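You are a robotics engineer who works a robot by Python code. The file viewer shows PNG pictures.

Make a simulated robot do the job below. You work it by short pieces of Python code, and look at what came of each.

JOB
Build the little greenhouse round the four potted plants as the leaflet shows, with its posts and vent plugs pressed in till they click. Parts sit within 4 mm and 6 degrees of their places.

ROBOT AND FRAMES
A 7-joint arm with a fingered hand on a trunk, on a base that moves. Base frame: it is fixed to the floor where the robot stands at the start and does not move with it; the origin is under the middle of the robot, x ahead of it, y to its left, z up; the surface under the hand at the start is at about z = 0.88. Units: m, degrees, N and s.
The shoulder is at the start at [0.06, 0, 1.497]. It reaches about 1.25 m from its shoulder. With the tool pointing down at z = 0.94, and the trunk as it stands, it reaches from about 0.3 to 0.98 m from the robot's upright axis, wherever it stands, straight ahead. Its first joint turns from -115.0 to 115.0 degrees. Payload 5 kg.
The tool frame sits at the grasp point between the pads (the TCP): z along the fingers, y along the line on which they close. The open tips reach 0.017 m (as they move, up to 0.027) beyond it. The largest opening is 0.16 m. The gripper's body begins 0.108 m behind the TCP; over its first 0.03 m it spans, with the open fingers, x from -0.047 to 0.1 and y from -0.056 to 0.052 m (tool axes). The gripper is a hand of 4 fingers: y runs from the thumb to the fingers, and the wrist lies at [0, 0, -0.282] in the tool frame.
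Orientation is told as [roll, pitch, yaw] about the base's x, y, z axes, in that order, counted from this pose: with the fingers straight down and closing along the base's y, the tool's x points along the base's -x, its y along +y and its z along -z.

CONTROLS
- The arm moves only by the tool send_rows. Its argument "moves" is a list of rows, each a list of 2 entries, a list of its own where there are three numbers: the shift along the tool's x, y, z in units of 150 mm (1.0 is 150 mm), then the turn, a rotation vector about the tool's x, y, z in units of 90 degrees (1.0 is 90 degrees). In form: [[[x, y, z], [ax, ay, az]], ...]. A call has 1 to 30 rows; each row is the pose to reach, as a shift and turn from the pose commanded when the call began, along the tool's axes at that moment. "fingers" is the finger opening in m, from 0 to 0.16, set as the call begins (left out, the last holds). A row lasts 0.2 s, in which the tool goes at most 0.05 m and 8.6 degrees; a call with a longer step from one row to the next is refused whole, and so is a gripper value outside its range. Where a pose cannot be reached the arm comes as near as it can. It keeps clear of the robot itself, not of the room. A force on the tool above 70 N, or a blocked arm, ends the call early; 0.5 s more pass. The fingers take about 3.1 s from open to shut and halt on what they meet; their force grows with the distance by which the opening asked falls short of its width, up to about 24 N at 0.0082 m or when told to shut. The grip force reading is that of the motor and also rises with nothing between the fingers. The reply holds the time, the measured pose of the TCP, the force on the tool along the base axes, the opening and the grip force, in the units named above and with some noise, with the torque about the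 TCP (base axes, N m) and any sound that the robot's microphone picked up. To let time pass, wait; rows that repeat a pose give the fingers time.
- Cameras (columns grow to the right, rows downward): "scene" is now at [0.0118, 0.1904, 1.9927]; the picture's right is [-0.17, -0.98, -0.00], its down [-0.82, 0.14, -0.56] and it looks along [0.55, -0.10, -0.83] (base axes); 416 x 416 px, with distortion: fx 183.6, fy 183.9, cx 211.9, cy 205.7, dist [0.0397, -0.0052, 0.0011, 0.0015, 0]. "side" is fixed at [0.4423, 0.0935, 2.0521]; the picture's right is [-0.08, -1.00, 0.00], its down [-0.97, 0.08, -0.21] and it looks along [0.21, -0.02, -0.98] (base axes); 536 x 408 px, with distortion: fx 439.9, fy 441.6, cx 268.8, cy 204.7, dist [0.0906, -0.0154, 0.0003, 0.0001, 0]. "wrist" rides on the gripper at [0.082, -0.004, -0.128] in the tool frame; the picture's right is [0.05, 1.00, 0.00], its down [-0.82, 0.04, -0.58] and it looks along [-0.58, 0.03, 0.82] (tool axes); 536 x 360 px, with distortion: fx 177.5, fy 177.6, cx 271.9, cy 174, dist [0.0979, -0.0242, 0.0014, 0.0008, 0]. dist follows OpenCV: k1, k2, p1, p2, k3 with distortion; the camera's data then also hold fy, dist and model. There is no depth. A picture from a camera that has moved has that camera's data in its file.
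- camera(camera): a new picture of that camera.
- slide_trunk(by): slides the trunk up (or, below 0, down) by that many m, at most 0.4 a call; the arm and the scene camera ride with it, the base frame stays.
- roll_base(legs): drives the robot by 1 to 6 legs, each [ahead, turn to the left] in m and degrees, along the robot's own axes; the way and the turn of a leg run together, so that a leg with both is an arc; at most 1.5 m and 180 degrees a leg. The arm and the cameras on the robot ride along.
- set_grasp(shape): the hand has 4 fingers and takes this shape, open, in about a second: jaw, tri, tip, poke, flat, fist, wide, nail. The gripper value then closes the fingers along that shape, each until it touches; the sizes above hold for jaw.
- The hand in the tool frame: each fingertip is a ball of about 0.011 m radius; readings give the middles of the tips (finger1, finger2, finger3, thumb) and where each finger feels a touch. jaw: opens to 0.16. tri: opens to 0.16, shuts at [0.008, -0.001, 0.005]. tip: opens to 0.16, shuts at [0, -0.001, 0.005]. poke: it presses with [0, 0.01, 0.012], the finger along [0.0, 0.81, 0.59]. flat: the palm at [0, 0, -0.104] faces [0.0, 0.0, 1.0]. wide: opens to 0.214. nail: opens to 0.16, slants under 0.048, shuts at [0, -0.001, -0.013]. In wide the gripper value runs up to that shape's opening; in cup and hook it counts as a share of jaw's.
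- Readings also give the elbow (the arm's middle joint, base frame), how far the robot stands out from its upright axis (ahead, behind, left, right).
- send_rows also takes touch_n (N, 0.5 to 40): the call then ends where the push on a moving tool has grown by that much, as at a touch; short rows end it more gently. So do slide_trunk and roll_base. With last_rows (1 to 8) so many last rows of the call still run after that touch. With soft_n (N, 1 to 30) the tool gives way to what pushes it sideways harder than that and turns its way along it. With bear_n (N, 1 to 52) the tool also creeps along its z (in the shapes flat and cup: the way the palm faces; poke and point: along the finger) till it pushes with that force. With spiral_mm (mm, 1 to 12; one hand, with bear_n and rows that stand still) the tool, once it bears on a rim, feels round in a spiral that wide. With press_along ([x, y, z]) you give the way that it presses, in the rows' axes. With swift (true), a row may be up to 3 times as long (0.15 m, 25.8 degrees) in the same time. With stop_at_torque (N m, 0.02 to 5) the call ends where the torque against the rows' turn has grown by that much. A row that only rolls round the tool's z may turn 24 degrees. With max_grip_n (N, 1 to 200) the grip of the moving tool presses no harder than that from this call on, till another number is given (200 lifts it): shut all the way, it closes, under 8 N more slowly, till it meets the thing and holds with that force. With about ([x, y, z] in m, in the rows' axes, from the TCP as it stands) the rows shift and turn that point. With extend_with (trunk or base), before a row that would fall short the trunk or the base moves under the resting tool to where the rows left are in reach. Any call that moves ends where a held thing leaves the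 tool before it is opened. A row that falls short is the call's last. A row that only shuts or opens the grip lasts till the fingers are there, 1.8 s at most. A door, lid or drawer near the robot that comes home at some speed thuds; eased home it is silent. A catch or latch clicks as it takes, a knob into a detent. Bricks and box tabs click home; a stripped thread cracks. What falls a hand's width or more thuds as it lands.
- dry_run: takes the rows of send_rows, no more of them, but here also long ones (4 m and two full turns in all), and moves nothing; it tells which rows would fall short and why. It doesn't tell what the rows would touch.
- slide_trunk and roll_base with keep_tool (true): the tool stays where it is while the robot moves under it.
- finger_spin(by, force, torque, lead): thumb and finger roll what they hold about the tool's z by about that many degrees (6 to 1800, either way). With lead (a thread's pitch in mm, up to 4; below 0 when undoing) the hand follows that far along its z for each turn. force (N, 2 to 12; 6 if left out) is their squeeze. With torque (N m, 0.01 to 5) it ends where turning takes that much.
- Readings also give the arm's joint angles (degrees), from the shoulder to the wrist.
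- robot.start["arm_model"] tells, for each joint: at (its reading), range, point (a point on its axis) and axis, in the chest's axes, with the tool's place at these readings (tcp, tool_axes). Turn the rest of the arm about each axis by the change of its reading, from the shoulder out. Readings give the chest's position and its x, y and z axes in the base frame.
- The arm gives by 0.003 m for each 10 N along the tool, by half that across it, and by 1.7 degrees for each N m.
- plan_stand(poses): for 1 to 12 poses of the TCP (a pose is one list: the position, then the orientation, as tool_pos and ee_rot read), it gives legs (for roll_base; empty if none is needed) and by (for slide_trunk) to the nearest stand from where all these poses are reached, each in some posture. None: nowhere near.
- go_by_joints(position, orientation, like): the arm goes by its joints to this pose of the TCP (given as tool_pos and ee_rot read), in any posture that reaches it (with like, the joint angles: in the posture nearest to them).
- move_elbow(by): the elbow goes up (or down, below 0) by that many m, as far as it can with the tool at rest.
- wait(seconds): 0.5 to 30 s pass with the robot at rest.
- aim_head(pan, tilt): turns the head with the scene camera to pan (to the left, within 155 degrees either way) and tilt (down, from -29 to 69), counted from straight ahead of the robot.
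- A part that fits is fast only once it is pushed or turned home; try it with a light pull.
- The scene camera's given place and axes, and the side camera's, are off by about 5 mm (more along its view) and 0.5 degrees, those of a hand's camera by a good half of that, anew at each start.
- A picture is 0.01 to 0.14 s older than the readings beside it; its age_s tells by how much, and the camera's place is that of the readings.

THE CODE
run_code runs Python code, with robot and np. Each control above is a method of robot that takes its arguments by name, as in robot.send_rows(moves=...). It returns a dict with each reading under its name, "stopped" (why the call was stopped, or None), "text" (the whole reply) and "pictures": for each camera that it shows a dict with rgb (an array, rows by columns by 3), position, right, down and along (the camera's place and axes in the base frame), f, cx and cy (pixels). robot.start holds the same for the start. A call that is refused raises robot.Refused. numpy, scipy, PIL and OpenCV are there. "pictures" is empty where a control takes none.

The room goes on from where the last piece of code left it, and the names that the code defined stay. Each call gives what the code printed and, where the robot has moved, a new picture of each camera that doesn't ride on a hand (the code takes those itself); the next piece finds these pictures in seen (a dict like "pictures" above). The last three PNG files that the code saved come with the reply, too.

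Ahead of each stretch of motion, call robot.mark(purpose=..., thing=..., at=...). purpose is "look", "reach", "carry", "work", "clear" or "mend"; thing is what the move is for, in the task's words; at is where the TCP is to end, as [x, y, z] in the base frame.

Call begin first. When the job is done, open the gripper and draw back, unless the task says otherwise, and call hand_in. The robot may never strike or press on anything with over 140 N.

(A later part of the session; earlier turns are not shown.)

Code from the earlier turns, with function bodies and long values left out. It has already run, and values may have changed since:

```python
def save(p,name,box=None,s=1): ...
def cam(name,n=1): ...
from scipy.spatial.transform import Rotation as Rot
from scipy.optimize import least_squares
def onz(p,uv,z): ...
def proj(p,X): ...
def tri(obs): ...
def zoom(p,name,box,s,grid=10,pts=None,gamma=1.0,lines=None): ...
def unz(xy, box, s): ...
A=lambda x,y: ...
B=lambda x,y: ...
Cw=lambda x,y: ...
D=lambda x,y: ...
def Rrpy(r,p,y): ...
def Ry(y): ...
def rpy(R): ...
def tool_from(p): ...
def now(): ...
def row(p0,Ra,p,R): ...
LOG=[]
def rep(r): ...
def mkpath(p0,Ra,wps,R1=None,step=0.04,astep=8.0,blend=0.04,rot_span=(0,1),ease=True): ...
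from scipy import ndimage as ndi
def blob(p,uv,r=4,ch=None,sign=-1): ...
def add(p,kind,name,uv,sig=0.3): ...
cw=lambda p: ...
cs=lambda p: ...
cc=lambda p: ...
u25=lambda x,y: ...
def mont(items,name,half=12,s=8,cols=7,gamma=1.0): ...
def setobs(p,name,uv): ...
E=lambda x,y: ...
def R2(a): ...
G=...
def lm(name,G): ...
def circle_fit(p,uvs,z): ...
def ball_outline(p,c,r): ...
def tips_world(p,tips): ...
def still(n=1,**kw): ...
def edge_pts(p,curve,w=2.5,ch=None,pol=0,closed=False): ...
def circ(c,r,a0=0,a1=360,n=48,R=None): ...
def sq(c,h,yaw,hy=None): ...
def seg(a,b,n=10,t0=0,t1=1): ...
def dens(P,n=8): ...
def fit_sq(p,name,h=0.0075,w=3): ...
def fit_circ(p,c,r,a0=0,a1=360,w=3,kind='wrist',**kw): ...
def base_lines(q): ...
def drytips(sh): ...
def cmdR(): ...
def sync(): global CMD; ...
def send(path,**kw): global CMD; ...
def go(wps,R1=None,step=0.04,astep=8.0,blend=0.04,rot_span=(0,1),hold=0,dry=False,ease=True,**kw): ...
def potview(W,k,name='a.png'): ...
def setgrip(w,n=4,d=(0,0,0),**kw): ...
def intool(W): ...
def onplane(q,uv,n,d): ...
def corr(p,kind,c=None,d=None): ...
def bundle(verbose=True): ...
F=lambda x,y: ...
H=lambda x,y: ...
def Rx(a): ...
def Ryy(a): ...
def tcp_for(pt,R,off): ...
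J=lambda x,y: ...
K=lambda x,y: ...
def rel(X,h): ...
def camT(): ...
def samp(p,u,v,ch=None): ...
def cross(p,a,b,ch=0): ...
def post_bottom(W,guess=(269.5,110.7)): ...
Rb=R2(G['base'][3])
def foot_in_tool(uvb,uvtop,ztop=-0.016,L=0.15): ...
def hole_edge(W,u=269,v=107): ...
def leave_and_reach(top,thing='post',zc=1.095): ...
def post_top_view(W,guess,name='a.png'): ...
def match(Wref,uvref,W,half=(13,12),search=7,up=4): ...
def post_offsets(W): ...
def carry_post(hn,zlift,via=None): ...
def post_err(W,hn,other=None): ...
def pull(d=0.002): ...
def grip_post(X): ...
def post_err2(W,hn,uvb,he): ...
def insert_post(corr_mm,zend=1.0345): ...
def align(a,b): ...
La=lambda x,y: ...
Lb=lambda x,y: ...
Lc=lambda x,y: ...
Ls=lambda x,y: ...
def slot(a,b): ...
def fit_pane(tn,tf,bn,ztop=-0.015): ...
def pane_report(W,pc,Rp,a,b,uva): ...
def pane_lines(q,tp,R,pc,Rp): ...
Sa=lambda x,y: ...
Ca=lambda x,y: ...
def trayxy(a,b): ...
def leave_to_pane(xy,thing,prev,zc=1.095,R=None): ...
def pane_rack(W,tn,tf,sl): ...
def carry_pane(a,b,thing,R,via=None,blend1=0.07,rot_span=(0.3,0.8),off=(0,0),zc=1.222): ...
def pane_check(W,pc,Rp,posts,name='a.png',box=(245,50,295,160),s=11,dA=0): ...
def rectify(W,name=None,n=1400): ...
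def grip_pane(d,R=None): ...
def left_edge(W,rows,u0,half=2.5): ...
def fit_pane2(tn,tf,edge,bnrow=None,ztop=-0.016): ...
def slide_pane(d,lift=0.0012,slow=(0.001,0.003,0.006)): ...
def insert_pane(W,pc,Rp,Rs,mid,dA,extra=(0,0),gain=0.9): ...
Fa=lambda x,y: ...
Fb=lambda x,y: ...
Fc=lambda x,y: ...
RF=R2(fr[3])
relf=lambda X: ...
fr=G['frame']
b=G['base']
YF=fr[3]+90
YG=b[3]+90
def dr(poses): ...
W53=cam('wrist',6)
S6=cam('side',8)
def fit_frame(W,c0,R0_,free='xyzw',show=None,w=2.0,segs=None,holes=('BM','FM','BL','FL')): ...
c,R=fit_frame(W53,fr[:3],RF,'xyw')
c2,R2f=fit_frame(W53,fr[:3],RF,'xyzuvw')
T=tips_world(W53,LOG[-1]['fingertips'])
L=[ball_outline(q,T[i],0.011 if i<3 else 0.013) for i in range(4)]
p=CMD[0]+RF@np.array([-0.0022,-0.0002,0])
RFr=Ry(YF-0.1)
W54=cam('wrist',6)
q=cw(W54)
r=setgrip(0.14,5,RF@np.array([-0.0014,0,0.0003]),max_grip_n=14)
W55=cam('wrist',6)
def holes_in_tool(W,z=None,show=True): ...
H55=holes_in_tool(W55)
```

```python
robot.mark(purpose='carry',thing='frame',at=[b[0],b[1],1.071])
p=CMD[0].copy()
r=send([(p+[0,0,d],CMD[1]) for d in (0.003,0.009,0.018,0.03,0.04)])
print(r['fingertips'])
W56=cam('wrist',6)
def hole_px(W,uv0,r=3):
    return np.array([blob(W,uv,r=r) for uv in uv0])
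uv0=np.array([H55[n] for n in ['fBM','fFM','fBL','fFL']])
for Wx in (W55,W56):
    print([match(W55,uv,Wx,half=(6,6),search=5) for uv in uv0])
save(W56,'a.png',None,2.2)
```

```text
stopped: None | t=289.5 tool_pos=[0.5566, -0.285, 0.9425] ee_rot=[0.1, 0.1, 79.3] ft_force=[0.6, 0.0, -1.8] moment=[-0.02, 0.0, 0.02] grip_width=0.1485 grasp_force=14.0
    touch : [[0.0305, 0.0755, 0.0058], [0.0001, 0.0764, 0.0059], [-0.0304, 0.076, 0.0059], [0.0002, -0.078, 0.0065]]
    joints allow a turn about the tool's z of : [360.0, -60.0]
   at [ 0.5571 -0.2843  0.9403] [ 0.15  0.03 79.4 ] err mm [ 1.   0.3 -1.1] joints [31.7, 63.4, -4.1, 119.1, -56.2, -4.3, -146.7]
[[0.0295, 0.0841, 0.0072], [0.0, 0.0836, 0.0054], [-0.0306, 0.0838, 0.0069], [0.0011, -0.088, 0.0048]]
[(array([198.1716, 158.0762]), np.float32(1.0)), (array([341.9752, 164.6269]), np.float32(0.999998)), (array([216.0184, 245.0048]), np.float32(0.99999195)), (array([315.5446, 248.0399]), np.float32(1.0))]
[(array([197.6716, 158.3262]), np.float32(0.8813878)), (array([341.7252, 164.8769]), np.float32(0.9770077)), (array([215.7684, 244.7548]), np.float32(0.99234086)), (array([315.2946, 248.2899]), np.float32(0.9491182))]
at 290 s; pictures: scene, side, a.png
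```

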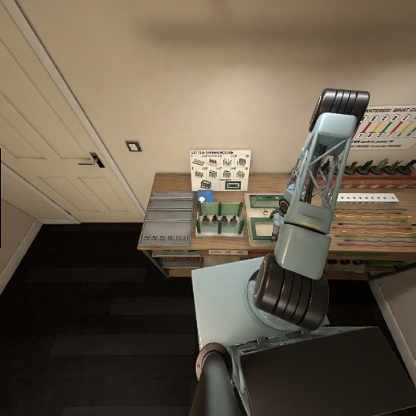

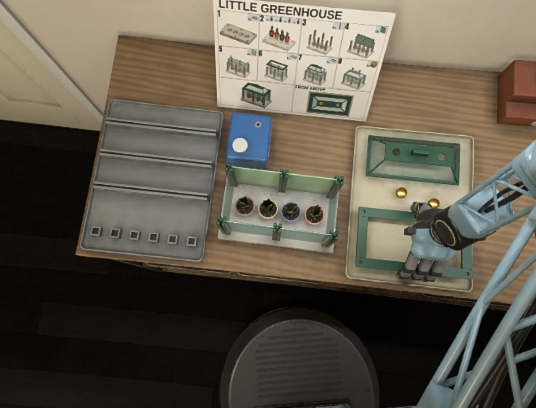

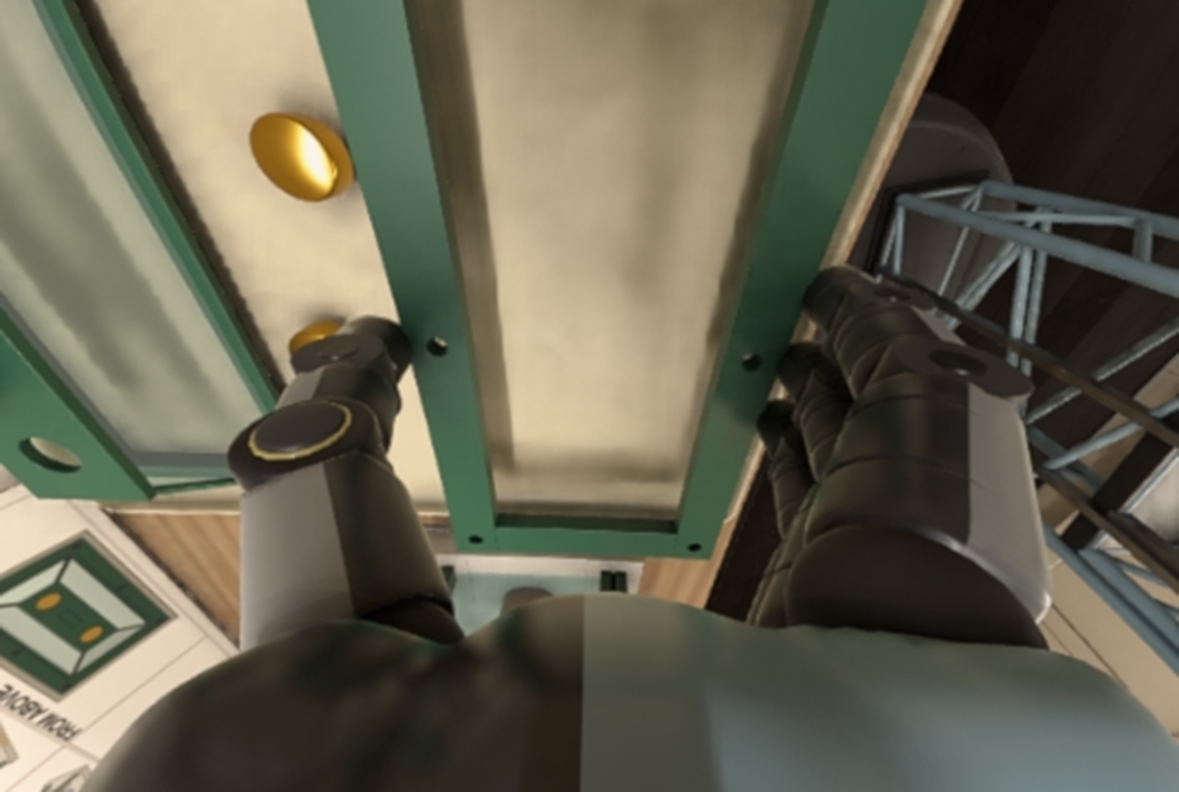

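```python
RG=Ry(YG-0.1)
tg=np.array([b[0],b[1],1.127])+Rb@np.array([-0.0015,-0.0007,0])
p=CMD[0].copy()
r=go([[p[0]+0.008,p[1]+0.012,1.135],[tg[0]-0.01,tg[1]-0.04,1.135],tg],RG,step=0.03,blend=[0.06,0.03])
print(r['fingertips'],r['elbow'])
W57=cam('wrist',8)
print([match(W56,uv,W57,half=(6,6),search=5) for uv in uv0])
q=cw(W57); print(rel(tool_from(W57)[0],b[:3]))
pts=[proj(q,lm(n,G)+[0,0,1.066-b[2]]) for n in ['hBM','hFM','hBL','hFL']]
L=[proj(q,sq(lm(n,G)+[0,0,1.054-b[2]],0.009,b[3])) for n in ['hBM','hFM','hBL','hFL']]
zoom(W57,'a.png',(170,90,370,280),6,grid=10,pts=pts,gamma=0.7)
save(W57,'b.png',None,2.2)
```

```text
stopped: stopped in row 8: the held thing left the tool; the commanded pose is now the measured one | t=291.5 tool_pos=[0.5656, -0.2699, 1.1106] ee_rot=[0.0, -0.1, 78.8] ft_force=[-0.7, -1.4, -0.8] moment=[0.15, -0.01, 0.01] grip_width=0.1361 grasp_force=14.4
    joints allow a turn about the tool's z of : [360.0, -40.0]
    stopped in row 8 : the held thing left the tool; the commanded pose is now the measured one
   sync cmd [ 0.566  -0.2664  1.111 ] [-0.18  0.05 78.87]  meas-cmd mm [ 1.9 -4.7 -0.7] [ 0.2  -0.17 -0.1 ]
   at [ 0.5679 -0.2711  1.1103] [ 0.02 -0.12 78.76] err mm [ 1.9 -4.7 -0.7] joints [48.0, 43.9, 16.6, 128.1, -51.8, 14.6, -153.7]
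[[0.0297, 0.0763, 0.0081], [0.0003, 0.077, 0.0073], [-0.0307, 0.0772, 0.0076], [0.0003, -0.0761, 0.006]] [0.4174, -0.2692, 1.8318]
[(array([193.1716, 161.3262]), np.float32(0.5392808)), (array([337.9752, 159.6269]), np.float32(0.22732066)), (array([211.0184, 242.7548]), np.float32(0.14774188)), (array([319.0446, 251.7899]), np.float32(0.25711313))]
[ -30.5 -331.2  206.6]
at 292 s; pictures: scene, side, a.png, b.png
```

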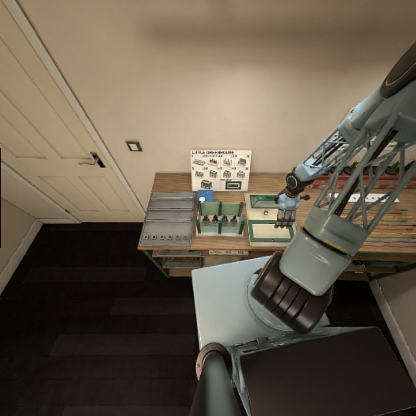

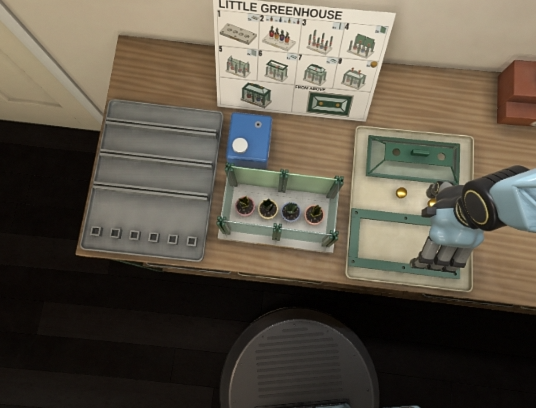

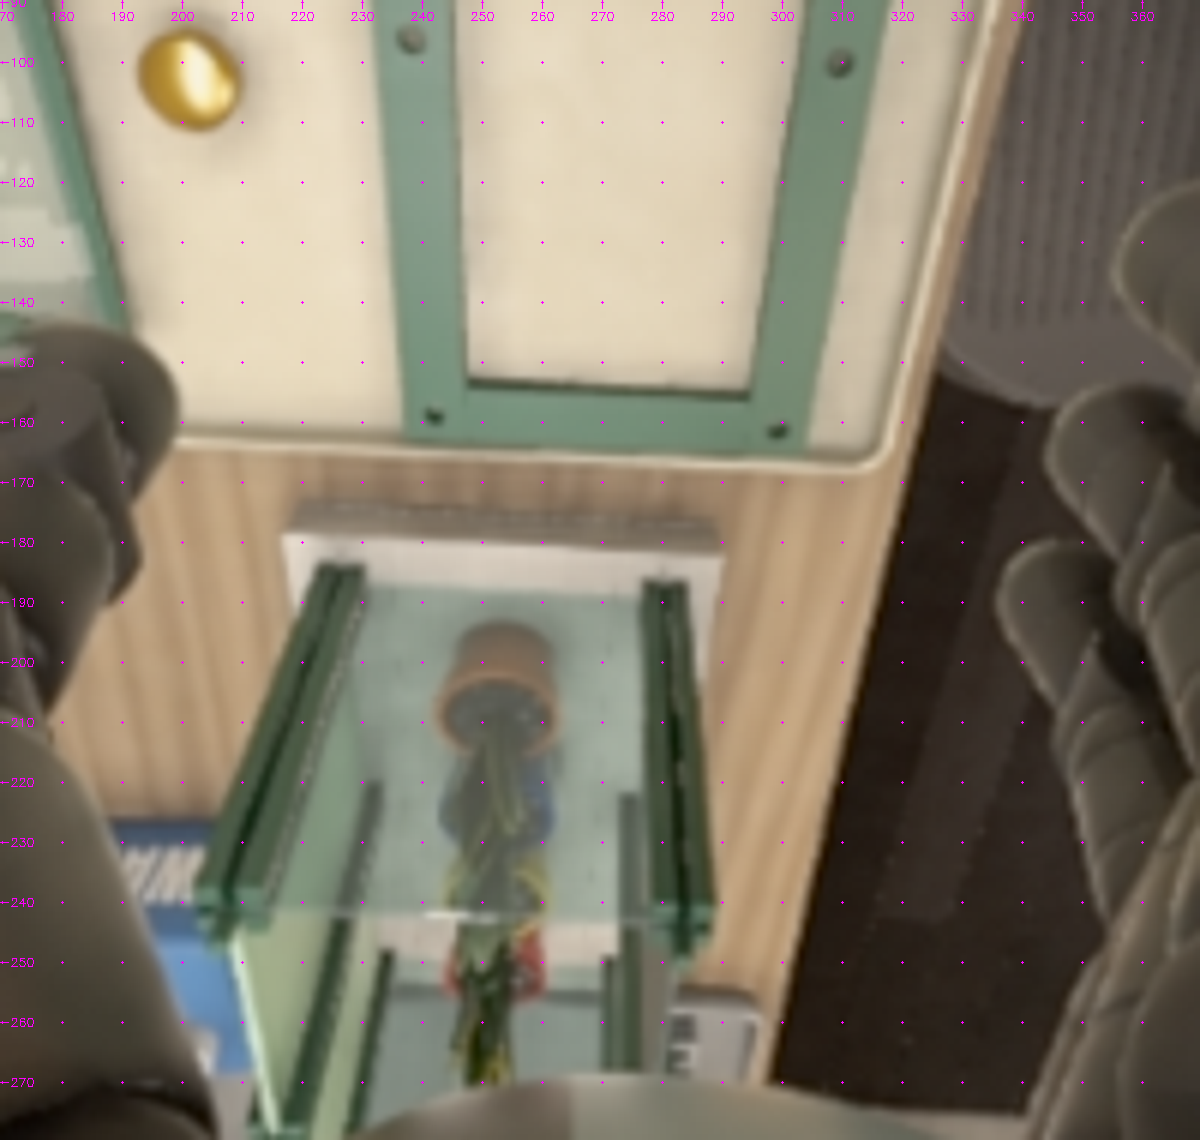

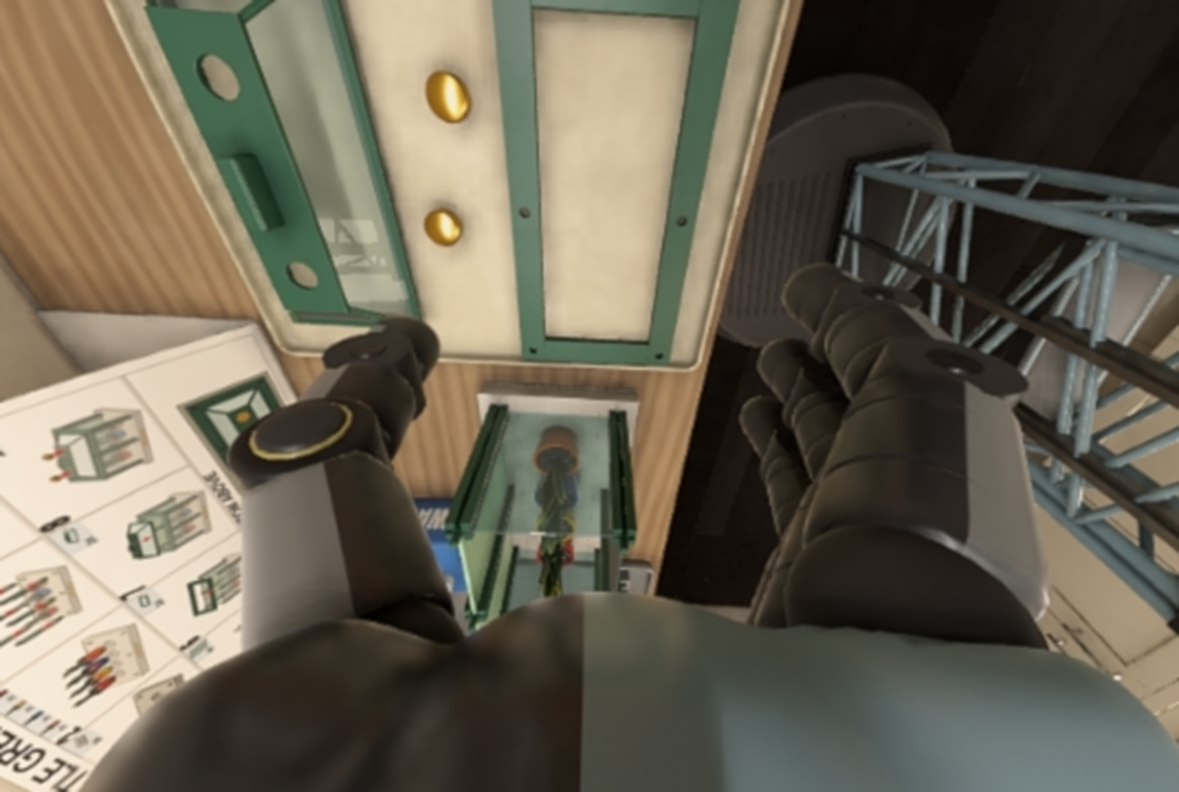

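```python
print(r['text'])
S7=cam('side',8)
zoom(S7,'a.png',(335,115,485,300),6,grid=0)
zoom(S6,'b.png',(335,115,485,300),6,grid=0)
q=cw(W57)
obs={'fBM':(238.2,96.2),'fFM':(309.5,100.2),'fBL':(242,159),'fFL':(299.3,161.5)}
for n,uv in obs.items():
    u=blob(W57,uv,r=2.5); X=onz(q,u,fr[2]); print(n,u,relf(X))
zoom(W57,'c.png',(200,0,380,180),6,grid=10,gamma=1.0)
```

```text
t: 291.5
tool_pos: [0.5656, -0.2699, 1.1106]
ee_rot: [0.0, -0.1, 78.8]
ft_force: [-0.7, -1.4, -0.8]
moment: [0.15, -0.01, 0.01]
grip_width: 0.1361
grasp_force: 14.4
shape: jaw
fingertips: [[0.0297, 0.0763, 0.0081], [0.0003, 0.077, 0.0073], [-0.0307, 0.0772, 0.0076], [0.0003, -0.0761, 0.006]]
joint angles: [48.0, 43.9, 16.6, 128.1, -51.8, 14.6, -153.7]
elbow: [0.4174, -0.2692, 1.8318]
joints allow a turn about the tool's z of: [360.0, -40.0]
trunk travel left (down, up): [-0.855, 0.135]
robot x, y, heading: [0.0982, 0.0, 0.1]
stands out: [0.563, 0.31, 0.35, 0.379]
chest position: [0.099, -0.0032, 1.5011]
chest axes: [[1.0, 0.0016, -0.0003], [-0.0016, 1.0, 0.003], [0.0003, -0.003, 1.0]]
head pan, tilt: [-10.0, 56.3]
stopped in row 8: the held thing left the tool; the commanded pose is now the measured one
Traceback (most recent call last):
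  File "code107", line 8, in <module>
    u=blob(W57,uv,r=2.5); X=onz(q,u,fr[2]); print(n,u,relf(X))
  File "code10", line 8, in blob
    w=g[np.clip(ys,0,g.shape[0]-1),np.clip(xs,0,g.shape[1]-1)]
      ~^^^^^^^^^^^^^^^^^^^^^^^^^^^^^^^^^^^^^^^^^^^^^^^^^^^^^^^
IndexError: arrays used as indices must be of integer (or boolean) type
at 292 s; pictures: a.png, b.png
```

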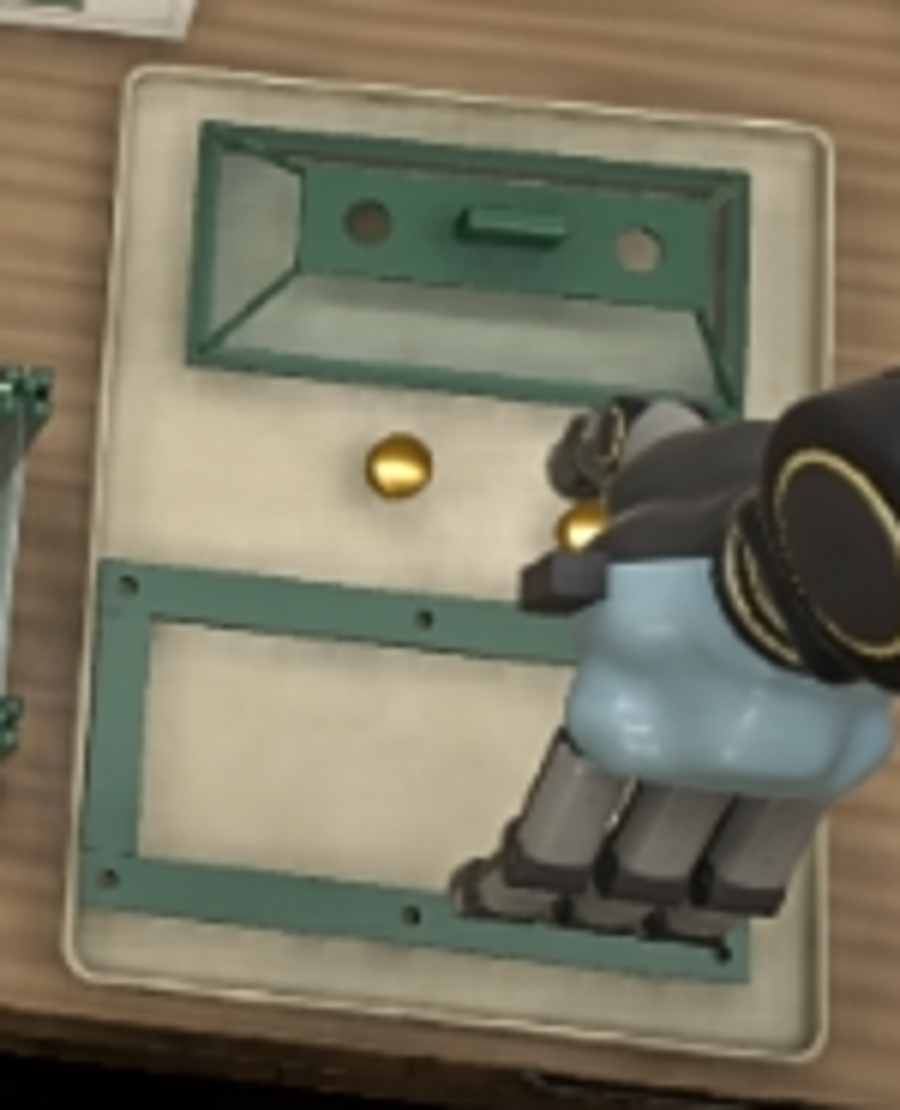

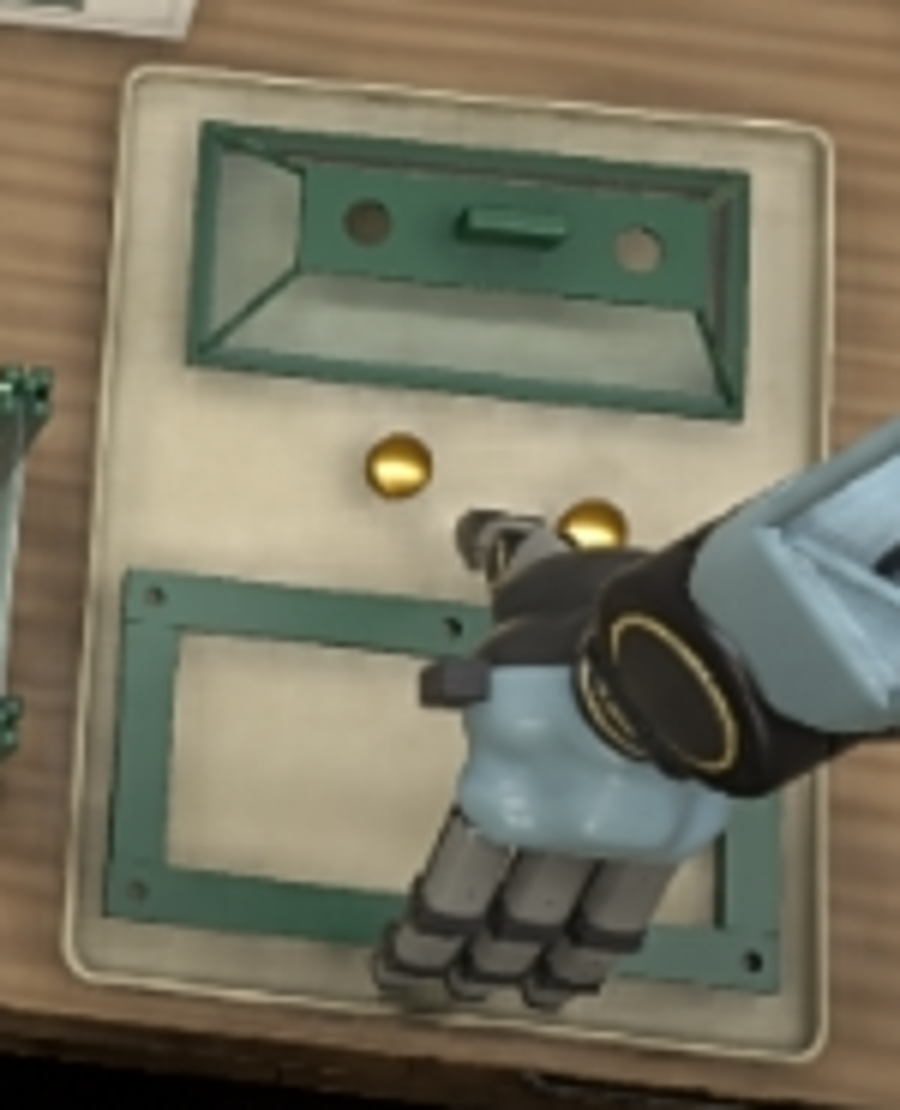

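```python
W58=cam('wrist',8); q=cw(W58); print(tool_from(W58)[0],rpy(tool_from(W58)[1]), tool_from(W57)[0])
obs={'fBM':(238.2,96.2),'fFM':(309.5,100.2),'fBL':(242,159),'fFL':(299.3,161.5)}
for n,uv in obs.items():
    u=blob(W58,uv,r=3); X=onz(q,u,fr[2]); print(n,u,relf(X))
qs=cs(S7)
for n,xy in {'fBL':(128,585),'fFL':(108,878),'fBM':(425,619),'fFM':(411,915),'fFR':(722,954)}.items():
    u=blob(S7,unz(xy,(335,115),6),r=2); print('side',n,relf(onz(qs,u,fr[2])))
qs=cs(S6)
for n,xy in {'fBL':(154,596),'fFL':(136,890),'fBM':(453,627),'fFR':(753,961)}.items():
    u=blob(S6,unz(xy,(335,115),6),r=2); print('side before',n,relf(onz(qs,u,fr[2])))
zoom(W58,'c.png',(200,0,380,180),6,grid=10,gamma=1.0)
save(W58,'b.png',None,2.2)
```

```text
[ 0.5679 -0.2711  1.1103] [ 0.0163 -0.1155 78.7632] [ 0.5679 -0.2711  1.1103]
fBM [237.9501  96.3703] [69.5  8.4  0. ]
fFM [309.6151 100.3099] [-61.1   9.3   0. ]
fBL [241.8593 159.0241] [ 70.2 139.3   0. ]
fFL [299.2364 161.5505] [-60.4 139.9   0. ]
side fBL [ 69.2 141.2   0. ]
side fFL [-61.3 141.7   0. ]
side fBM [67.3 11.8  0. ]
side fFM [-62.   12.5   0. ]
side fFR [ -63.  -117.2    0. ]
side before fBL [ 65.1 129.1   0. ]
side before fFL [-64.9 128.8   0. ]
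side before fBM [65.7 -1.1  0. ]
side before fFR [ -65.4 -130.4    0. ]
at 292 s; pictures: c.png, b.png
```

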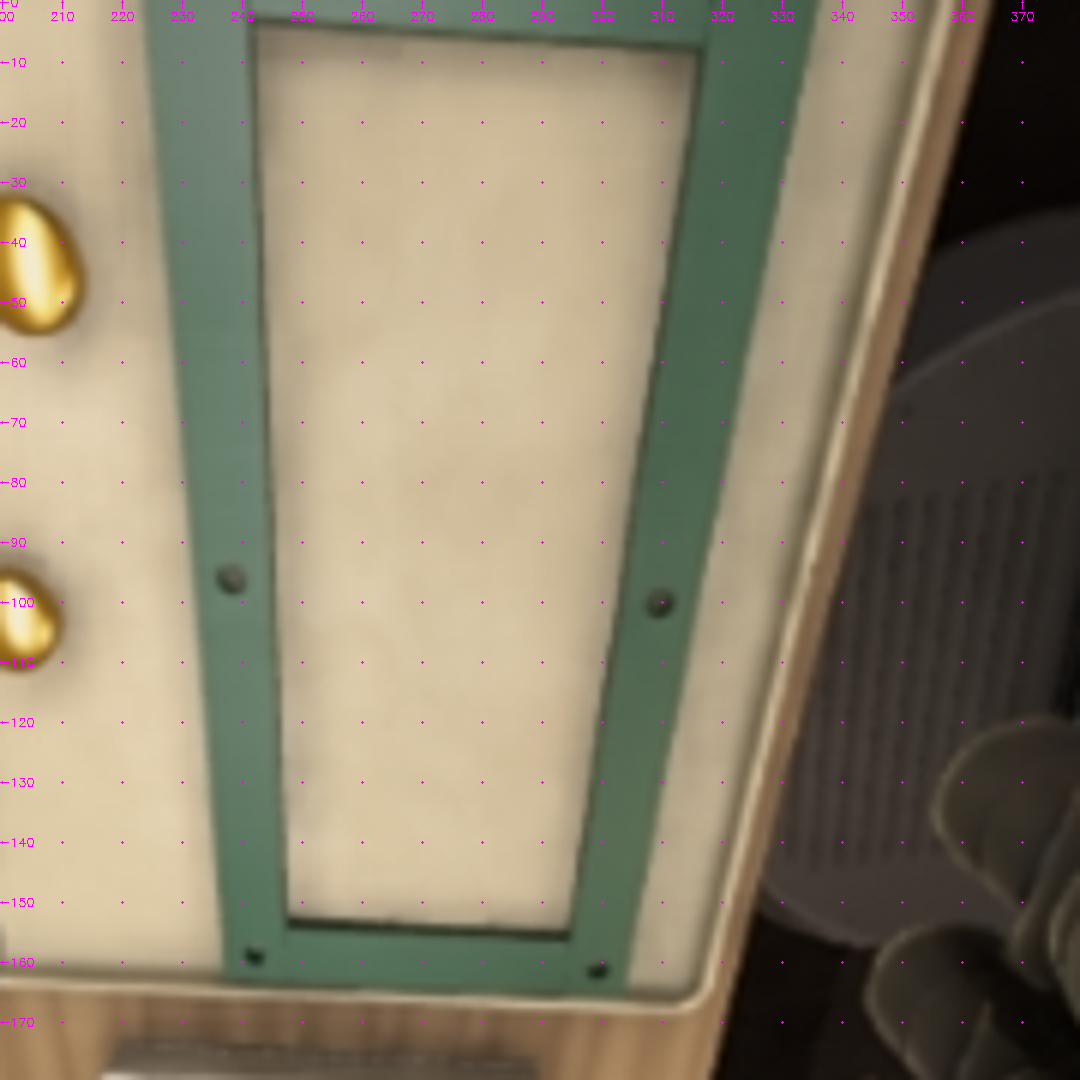

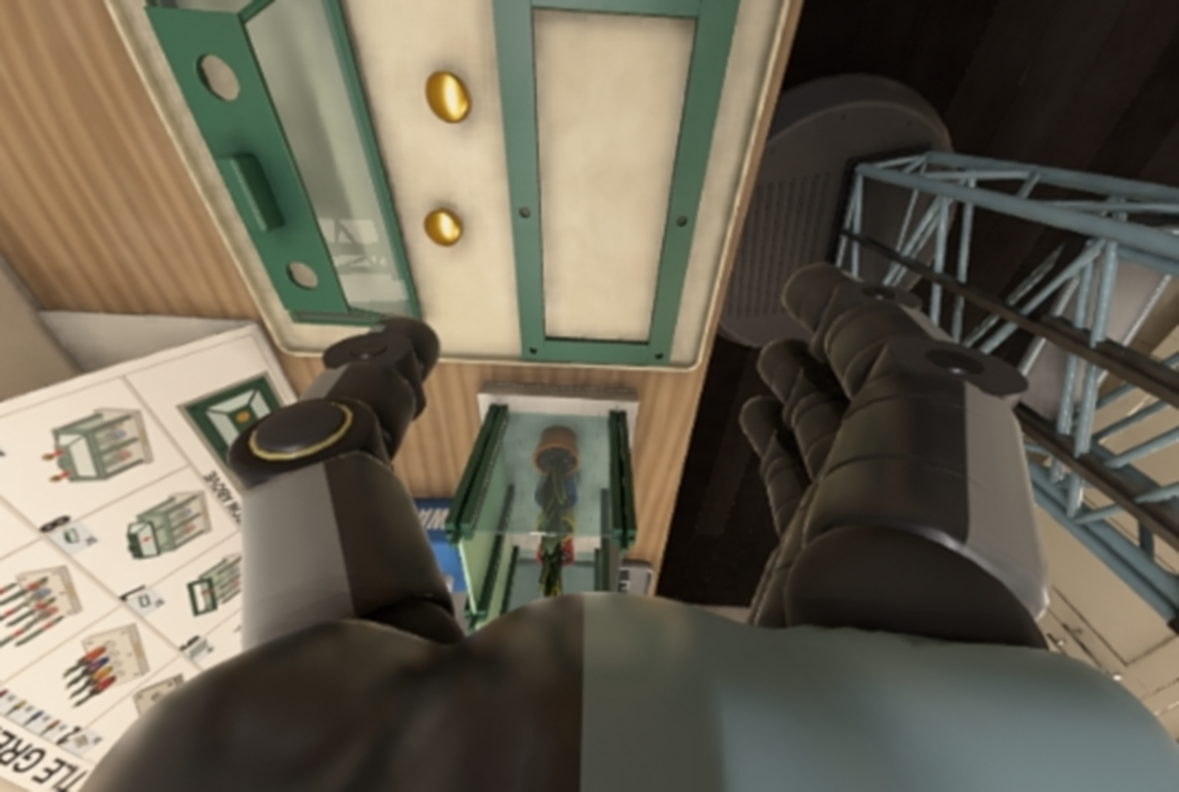

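```python
for L in LOG:
    if L.get('grasp_force',0)>1 and abs(L['ft_force'][2])>3.0:
        print(L['t'],L['tool_pos'][2],L['ft_force'],L['grasp_force'],L['grip_width'])
am=robot.start['arm_model']
def fk(qd):
    T=np.eye(4)
    for i in range(7):
        a=np.array(am['axis'][i]); a=a/np.linalg.norm(a); p=np.array(am['point'][i])
        Ri=Rot.from_rotvec(a*np.radians(qd[i]-am['at'][i])).as_matrix(); Ti=np.eye(4); Ti[:3,:3]=Ri; Ti[:3,3]=p-Ri@p
        T=T@Ti
    return T[:3,:3]@np.array(am['tcp'])+T[:3,3], T[:3,:3]@np.array(am['tool_axes']).T
for L in LOG[-5:]:
    p_,R_=fk(L['joint angles']); print(L['t'],L['joint angles'],p_+np.array(L['chest position']),L['tool_pos'],L['elbow'])
```

```text
83.2 1.0339 [-1.4, -0.4, 5.8] 5.1 0.0119
99.6 1.0334 [0.9, -1.1, -3.2] 3.6 0.0111
144.3 1.0386 [0.9, 1.9, -4.3] 4.5 0.0117
288.1 0.9031 [1.6, 1.3, 3.4] 14.3 0.1488
283.7 [32.8, 62.8, -2.7, 118.9, -58.2, -2.8, -145.2] [ 0.5615 -0.2851  0.9447] [0.5596, -0.2846, 0.9452] [0.5485, -0.2538, 1.6889]
286.6 [29.7, 68.2, -5.9, 115.9, -54.1, -6.6, -147.2] [ 0.5574 -0.2848  0.904 ] [0.5583, -0.2842, 0.9032] [0.5732, -0.2408, 1.6442]
288.1 [29.6, 68.3, -6.2, 116.0, -54.1, -7.0, -147.2] [ 0.5557 -0.2855  0.9034] [0.5563, -0.2856, 0.9031] [0.5726, -0.2417, 1.644]
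289.5 [31.7, 63.4, -4.1, 119.1, -56.2, -4.3, -146.7] [ 0.5552 -0.285   0.9428] [0.5566, -0.285, 0.9425] [0.5533, -0.2464, 1.6866]
291.5 [48.0, 43.9, 16.6, 128.1, -51.8, 14.6, -153.7] [ 0.5663 -0.2707  1.1115] [0.5656, -0.2699, 1.1106] [0.4174, -0.2692, 1.8318]
at 292 s; pictures: none, as the robot has not moved
```

```python
fr0=G['frame'].copy(); RF0=RF.copy()
G['frame']=np.r_[fr0[:3]+RF0@np.array([0.0030,0.0128,0]),fr0[3]-0.35]
fr=G['frame']; RF=R2(fr[3]); YF=fr[3]+90
robot.mark(purpose='mend',thing='frame',at=[fr[0],fr[1],0.902])
t=fr[:3]+RF@np.array([-0.001,0,0])
r=go([[t[0],t[1],1.09]],Ry(YF),step=0.008,fingers=0.16)
r=rep(robot.slide_trunk(by=-0.15)); sync(); print(r['joint angles'],r['chest position'],r['trunk travel left (down, up)'])
W59=cam('wrist',6); q=cw(W59); print(relf(tool_from(W59)[0]),rpy(tool_from(W59)[1]))
H59=holes_in_tool(W59)
L=[proj(q,dens(sq(fr[:3],0.0767,fr[3],0.1415),20)),proj(q,dens(sq(fr[:3],0.0527,fr[3],0.118),20))]
L=[l[(np.abs(l)<2000).all(1)] for l in L]
zoom(W59,'a.png',(160,0,450,260),4,grid=0,lines=L)
```

```text
stopped: None | t=292.7 tool_pos=[0.5621, -0.2712, 1.0903] ee_rot=[-0.1, 0.0, 78.8] ft_force=[0.0, -0.1, 0.3] moment=[-0.02, -0.03, 0.0] grip_width=0.1602 grasp_force=0.0
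    joints allow a turn about the tool's z of : [360.0, -40.0]
   at [ 0.5638 -0.2719  1.0889] [-0.06  0.07 78.77] err mm [ 1.9  1.  -1.1] joints [46.1, 46.0, 13.5, 127.5, -53.7, 12.0, -152.2]
stopped: None | t=295.1 tool_pos=[0.5616, -0.2722, 0.9409] ee_rot=[-0.1, 0.0, 78.8] ft_force=[-0.5, -0.5, -0.3] moment=[0.03, -0.04, 0.0] grip_width=0.1602 grasp_force=0.1
   sync cmd [ 0.562  -0.2717  0.94  ] [ 0.    0.02 78.97]  meas-cmd mm [ 1.7 -0.4  0.7] [-0.1   0.05 -0.22]
[46.3, 45.9, 13.7, 127.5, -53.8, 12.1, -152.2] [0.0978, -0.0007, 1.3501] [-0.705, 0.285]
[ 0.6  1.1 46.8] [-0.093   0.0662 78.7508]
fBM [211.86 139.07] [64.8  0.5  0. ] 3.99
fFM [332.83 145.21] [-66.2   0.9   0. ] 3.77
fBL [224.12 220.61] [ 65.  131.3   0. ] 3.56
fFL [311.39 223.89] [-65.9 131.5   0. ] 3.43
at 295 s; pictures: scene, side, a.png
```

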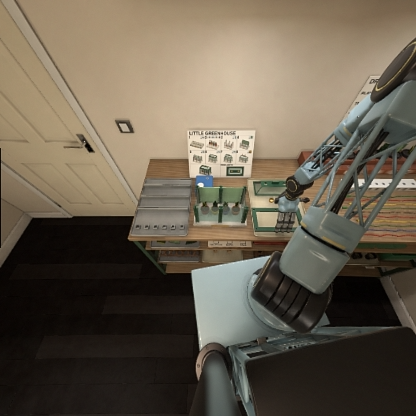

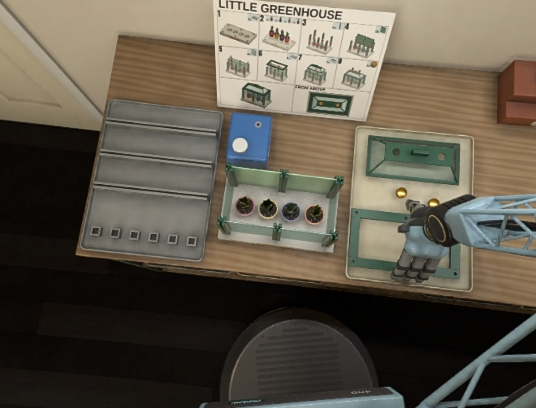

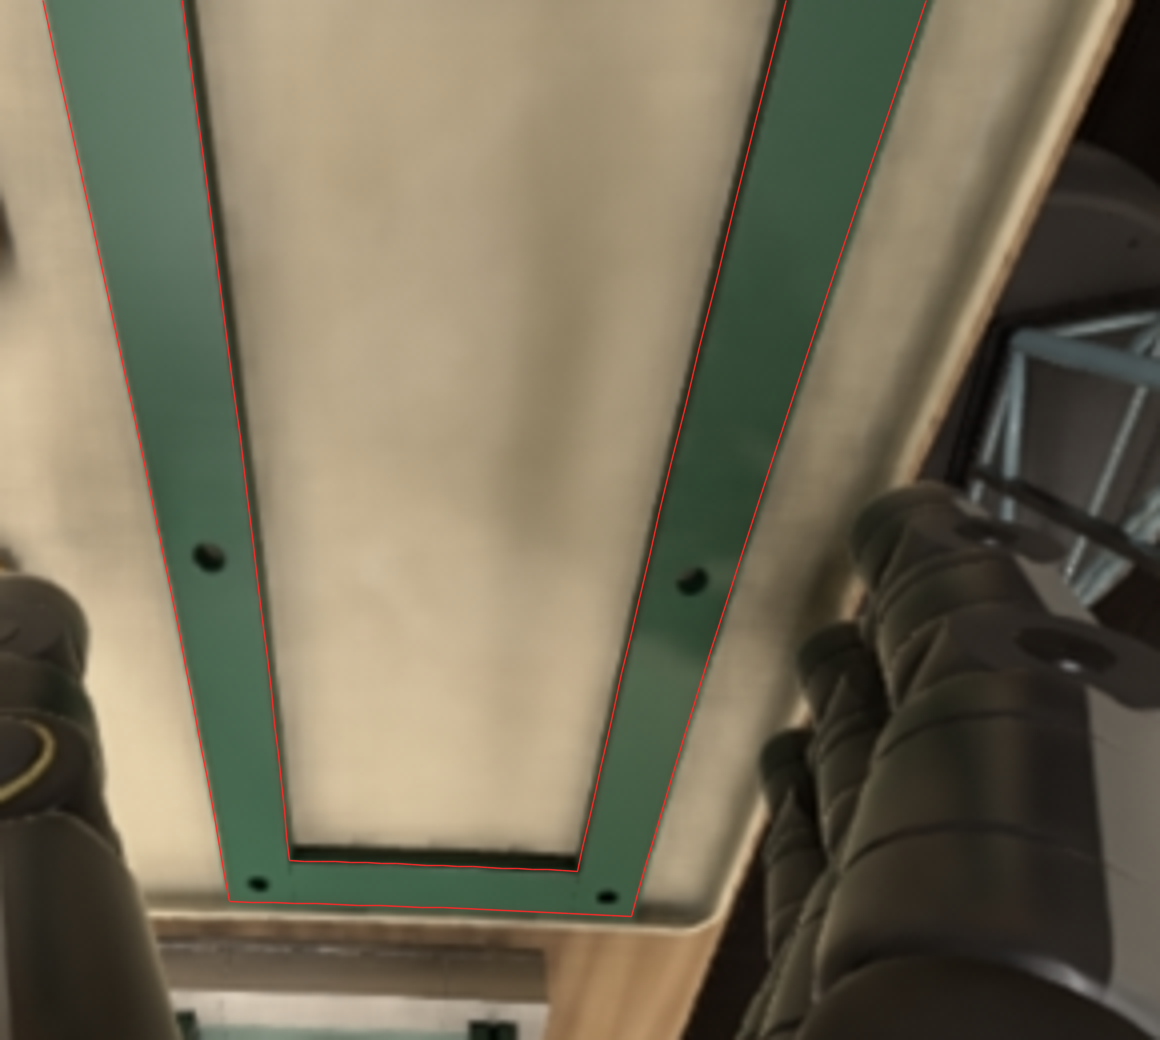

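```python
p=CMD[0]+RF@np.array([-0.0010,-0.0005,0])
r=go([[p[0],p[1],0.925],[p[0],p[1],0.8995]],Ry(YF+0.1),step=0.005,blend=0.005,rot_span=(0,0.4),touch_n=3)
print(r['fingertips'],r.get('touch'))
W60=cam('wrist',4); q=cw(W60); print(relf(tool_from(W60)[0])); H60=holes_in_tool(W60)
u=np.array([[290,v] for v in np.arange(240,275,0.5)])
g=ndi.map_coordinates(W60['rgb'].mean(2),[u[:,1],u[:,0]],order=1)
print(np.c_[relf(onz(q,u,0.894))[:,1],g.round(0)].tolist())
```

```text
stopped: stopped in row 10: the force on the tool changed by as much as was asked; the commanded pose now lies on the row's line, as far along as the tool got | t=297.8 tool_pos=[0.5601, -0.2729, 0.9026] ee_rot=[0.1, 0.0, 78.8] ft_force=[-0.2, -0.7, 1.8] moment=[0.01, 0.03, 0.03] grip_width=0.1596 grasp_force=0.1
    touch : [[0.0299, 0.0908, 0.016], None, None, [0.0, -0.0924, 0.0165]]
    joints allow a turn about the tool's z of : [360.0, -40.0]
    stopped in row 10 : the force on the tool changed by as much as was asked; the commanded pose now lies on the row's line, as far along as the tool got
   sync cmd [ 0.561  -0.2721  0.9032] [ 0.   -0.01 79.06]  meas-cmd mm [ 1.5 -1.7 -1.6] [-0.03  0.1  -0.4 ]
   at [ 0.5625 -0.2738  0.9017] [-0.03  0.09 78.67] err mm [ 1.5 -1.7 -1.6] joints [41.6, 50.0, 8.0, 126.1, -56.3, 7.5, -148.9]
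[[0.0302, 0.0912, 0.0057], [-0.0002, 0.0893, 0.006], [-0.0305, 0.0915, 0.0063], [0.0004, -0.0931, 0.0043]] [[0.0299, 0.0908, 0.016], None, None, [0.0, -0.0924, 0.0165]]
[-0.2 -0.8  7.8]
fBM [197.39 158.12] [66.1 -0.5  0. ] 3.88
fFM [340.99 164.71] [-63.9  -0.1   0. ] 3.89
fBL [215.31 244.85] [ 66.6 129.4   0. ] 3.65
fFL [314.88 247.92] [-63.7 129.5   0. ] 3.55
[[115.0, 26.0], [116.0, 37.0], [117.1, 47.0], [118.1, 62.0], [119.1, 78.0], [120.2, 79.0], [121.2, 80.0], [122.3, 79.0], [123.3, 79.0], [124.4, 78.0], [125.4, 78.0], [126.5, 79.0], [127.6, 79.0], [128.7, 79.0], [129.8, 79.0], [130.8, 79.0], [131.9, 79.0], [133.0, 79.0], [134.2, 78.0], [135.3, 78.0], [136.4, 78.0], [137.5, 78.0], [138.6, 77.0], [139.8, 74.0], [140.9, 72.0], [142.0, 72.0], [143.2, 71.0], [144.4, 91.0], [145.5, 110.0], [146.7, 124.0], [147.9, 138.0], [149.0, 117.0], [150.2, 96.0], [151.4, 84.0], [152.6, 72.0], [153.8, 69.0], [155.0, 67.0], [156.2, 56.0], [157.4, 46.0], [158.7, 48.0], [159.9, 50.0], [161.1, 55.0], [162.4, 60.0], [163.6, 61.0], [164.9, 62.0], [166.2, 63.0], [167.4, 64.0], [168.7, 65.0], [170.0, 66.0], [171.3, 68.0], [172.6, 70.0], [173.9, 71.0], [175.2, 71.0], [176.5, 70.0], [177.8, 69.0], [179.1, 70.0], [180.5, 70.0], [181.8, 77.0], [183.2, 84.0], [184.5, 103.0], [185.9, 123.0], [187.3, 122.0], [188.6, 121.0], [190.0, 117.0], [191.4, 113.0], [192.8, 111.0], [194.2, 108.0], [195.6, 108.0], [197.1, 107.0], [198.5, 106.0]]
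at 298 s; pictures: scene, side
```

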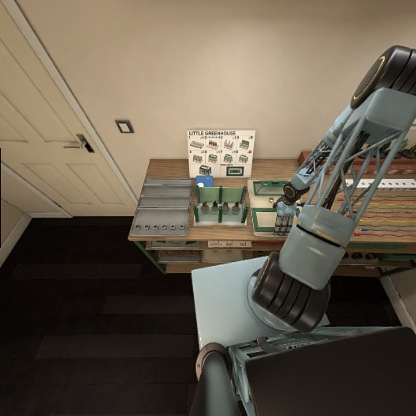

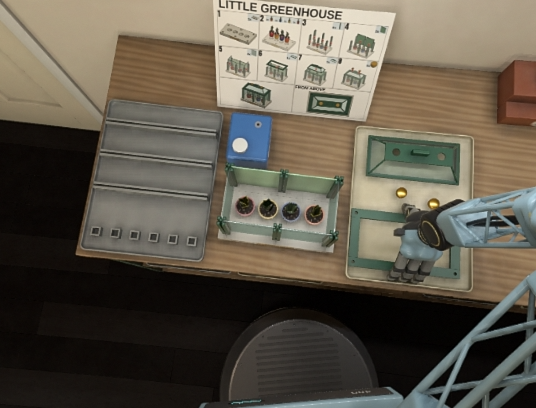

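```python
r=setgrip(0.14,5,RF@np.array([0.0006,0,-0.0003]),max_grip_n=12)
p=CMD[0].copy(); Rl=CMD[1].copy()
Rp=lambda a:RF@Rx(a)@RF.T@Rl
ey=RF[:,1]
path=[(p+[0,0,0.003],Rp(0.3)),(p+[0,0,0.008],Rp(1.2)),(p+[0,0,0.0115]+0.002*ey,Rp(1.9)),(p+[0,0,0.012]+0.008*ey,Rp(1.9)),(p+[0,0,0.012]+0.014*ey,Rp(1.9)),(p+[0,0,0.010]+0.017*ey,Rp(1.9))]
r=send(path)
W61=cam('wrist',4); print([match(W60,H60[n],W61,half=(6,6),search=5) for n in H60])
if not r['stopped']:
    r=send([(p+[0,0,z]+0.017*ey,Rp(1.9)) for z in (0.008,0.0065,0.005,0.0035,0.002)],touch_n=2.5)
    W62=cam('wrist',4); print([match(W60,H60[n],W62,half=(6,6),search=5) for n in H60]); save(W62,'a.png',None,2.2)
```

```text
stopped: None | t=299.1 tool_pos=[0.562, -0.2719, 0.9023] ee_rot=[-0.3, 0.1, 78.8] ft_force=[0.4, 0.7, 1.3] moment=[-0.06, -0.09, -0.01] grip_width=0.152 grasp_force=12.5
    touch : [[0.0302, 0.076, 0.0083], [0.0004, 0.0762, 0.0081], [-0.0302, 0.0771, 0.0089], [0.0003, -0.0782, 0.008]]
    joints allow a turn about the tool's z of : [360.0, -40.0]
   at [ 0.563  -0.2725  0.9024] [-0.28  0.08 78.78] err mm [ 1.4 -0.3 -0.6] joints [41.4, 49.9, 8.0, 126.1, -56.4, 7.3, -148.8]
   tips [[0.0304, 0.0843, 0.0067], [-0.0004, 0.0844, 0.0066], [-0.0295, 0.085, 0.0071], [0.0002, -0.0883, 0.0052]]
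stopped: None | t=300.7 tool_pos=[0.5648, -0.2566, 0.9116] ee_rot=[-0.1, -2.0, 79.0] ft_force=[0.0, 0.1, -1.6] moment=[-0.02, 0.02, 0.0] grip_width=0.1516 grasp_force=12.1
    touch : [[0.0302, 0.0761, 0.0066], [0.0, 0.0757, 0.0081], [-0.0298, 0.0764, 0.0074], [0.0004, -0.0784, 0.0089]]
    joints allow a turn about the tool's z of : [360.0, -40.0]
   at [ 0.5663 -0.2559  0.9122] [-0.22 -2.   79.05] err mm [ 1.4 -0.4 -0.7] joints [44.8, 49.2, 12.6, 126.9, -55.4, 9.4, -150.2]
[(array([198.3861, 155.869 ]), np.float32(0.98656875)), (array([341.2399, 162.7088]), np.float32(0.9839327)), (array([216.0561, 243.346 ]), np.float32(0.99044394)), (array([315.6281, 246.9168]), np.float32(0.95022947))]
stopped: stopped in row 4: the force on the tool changed by as much as was asked; the commanded pose now lies on the row's line, as far along as the tool got | t=302.0 tool_pos=[0.5648, -0.2559, 0.9108] ee_rot=[-0.4, -2.0, 79.0] ft_force=[1.0, -0.4, -0.8] moment=[0.0, -0.05, -0.02] grip_width=0.1516 grasp_force=12.1
    touch : [[0.0303, 0.0755, 0.0066], [-0.0005, 0.0758, 0.0072], [-0.0296, 0.0757, 0.0068], [-0.0005, -0.0777, 0.0081]]
    joints allow a turn about the tool's z of : [360.0, -40.0]
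    stopped in row 4 : the force on the tool changed by as much as was asked; the commanded pose now lies on the row's line, as far along as the tool got
   sync cmd [ 0.5651 -0.2555  0.9093] [ 0.01 -1.91 79.07]  meas-cmd mm [1.7 1.2 0.8] [-0.29 -0.02 -0.2 ]
   at [ 0.5668 -0.2543  0.9101] [-0.27 -1.93 78.87] err mm [1.7 1.2 0.8] joints [44.3, 49.4, 12.2, 126.8, -55.6, 8.8, -149.8]
[(array([198.3861, 156.119 ]), np.float32(0.98793864)), (array([341.4899, 162.7088]), np.float32(0.9842816)), (array([215.8061, 243.846 ]), np.float32(0.9883155)), (array([315.6281, 247.4168]), np.float32(0.9605199))]
at 302 s; pictures: scene, side, a.png
```

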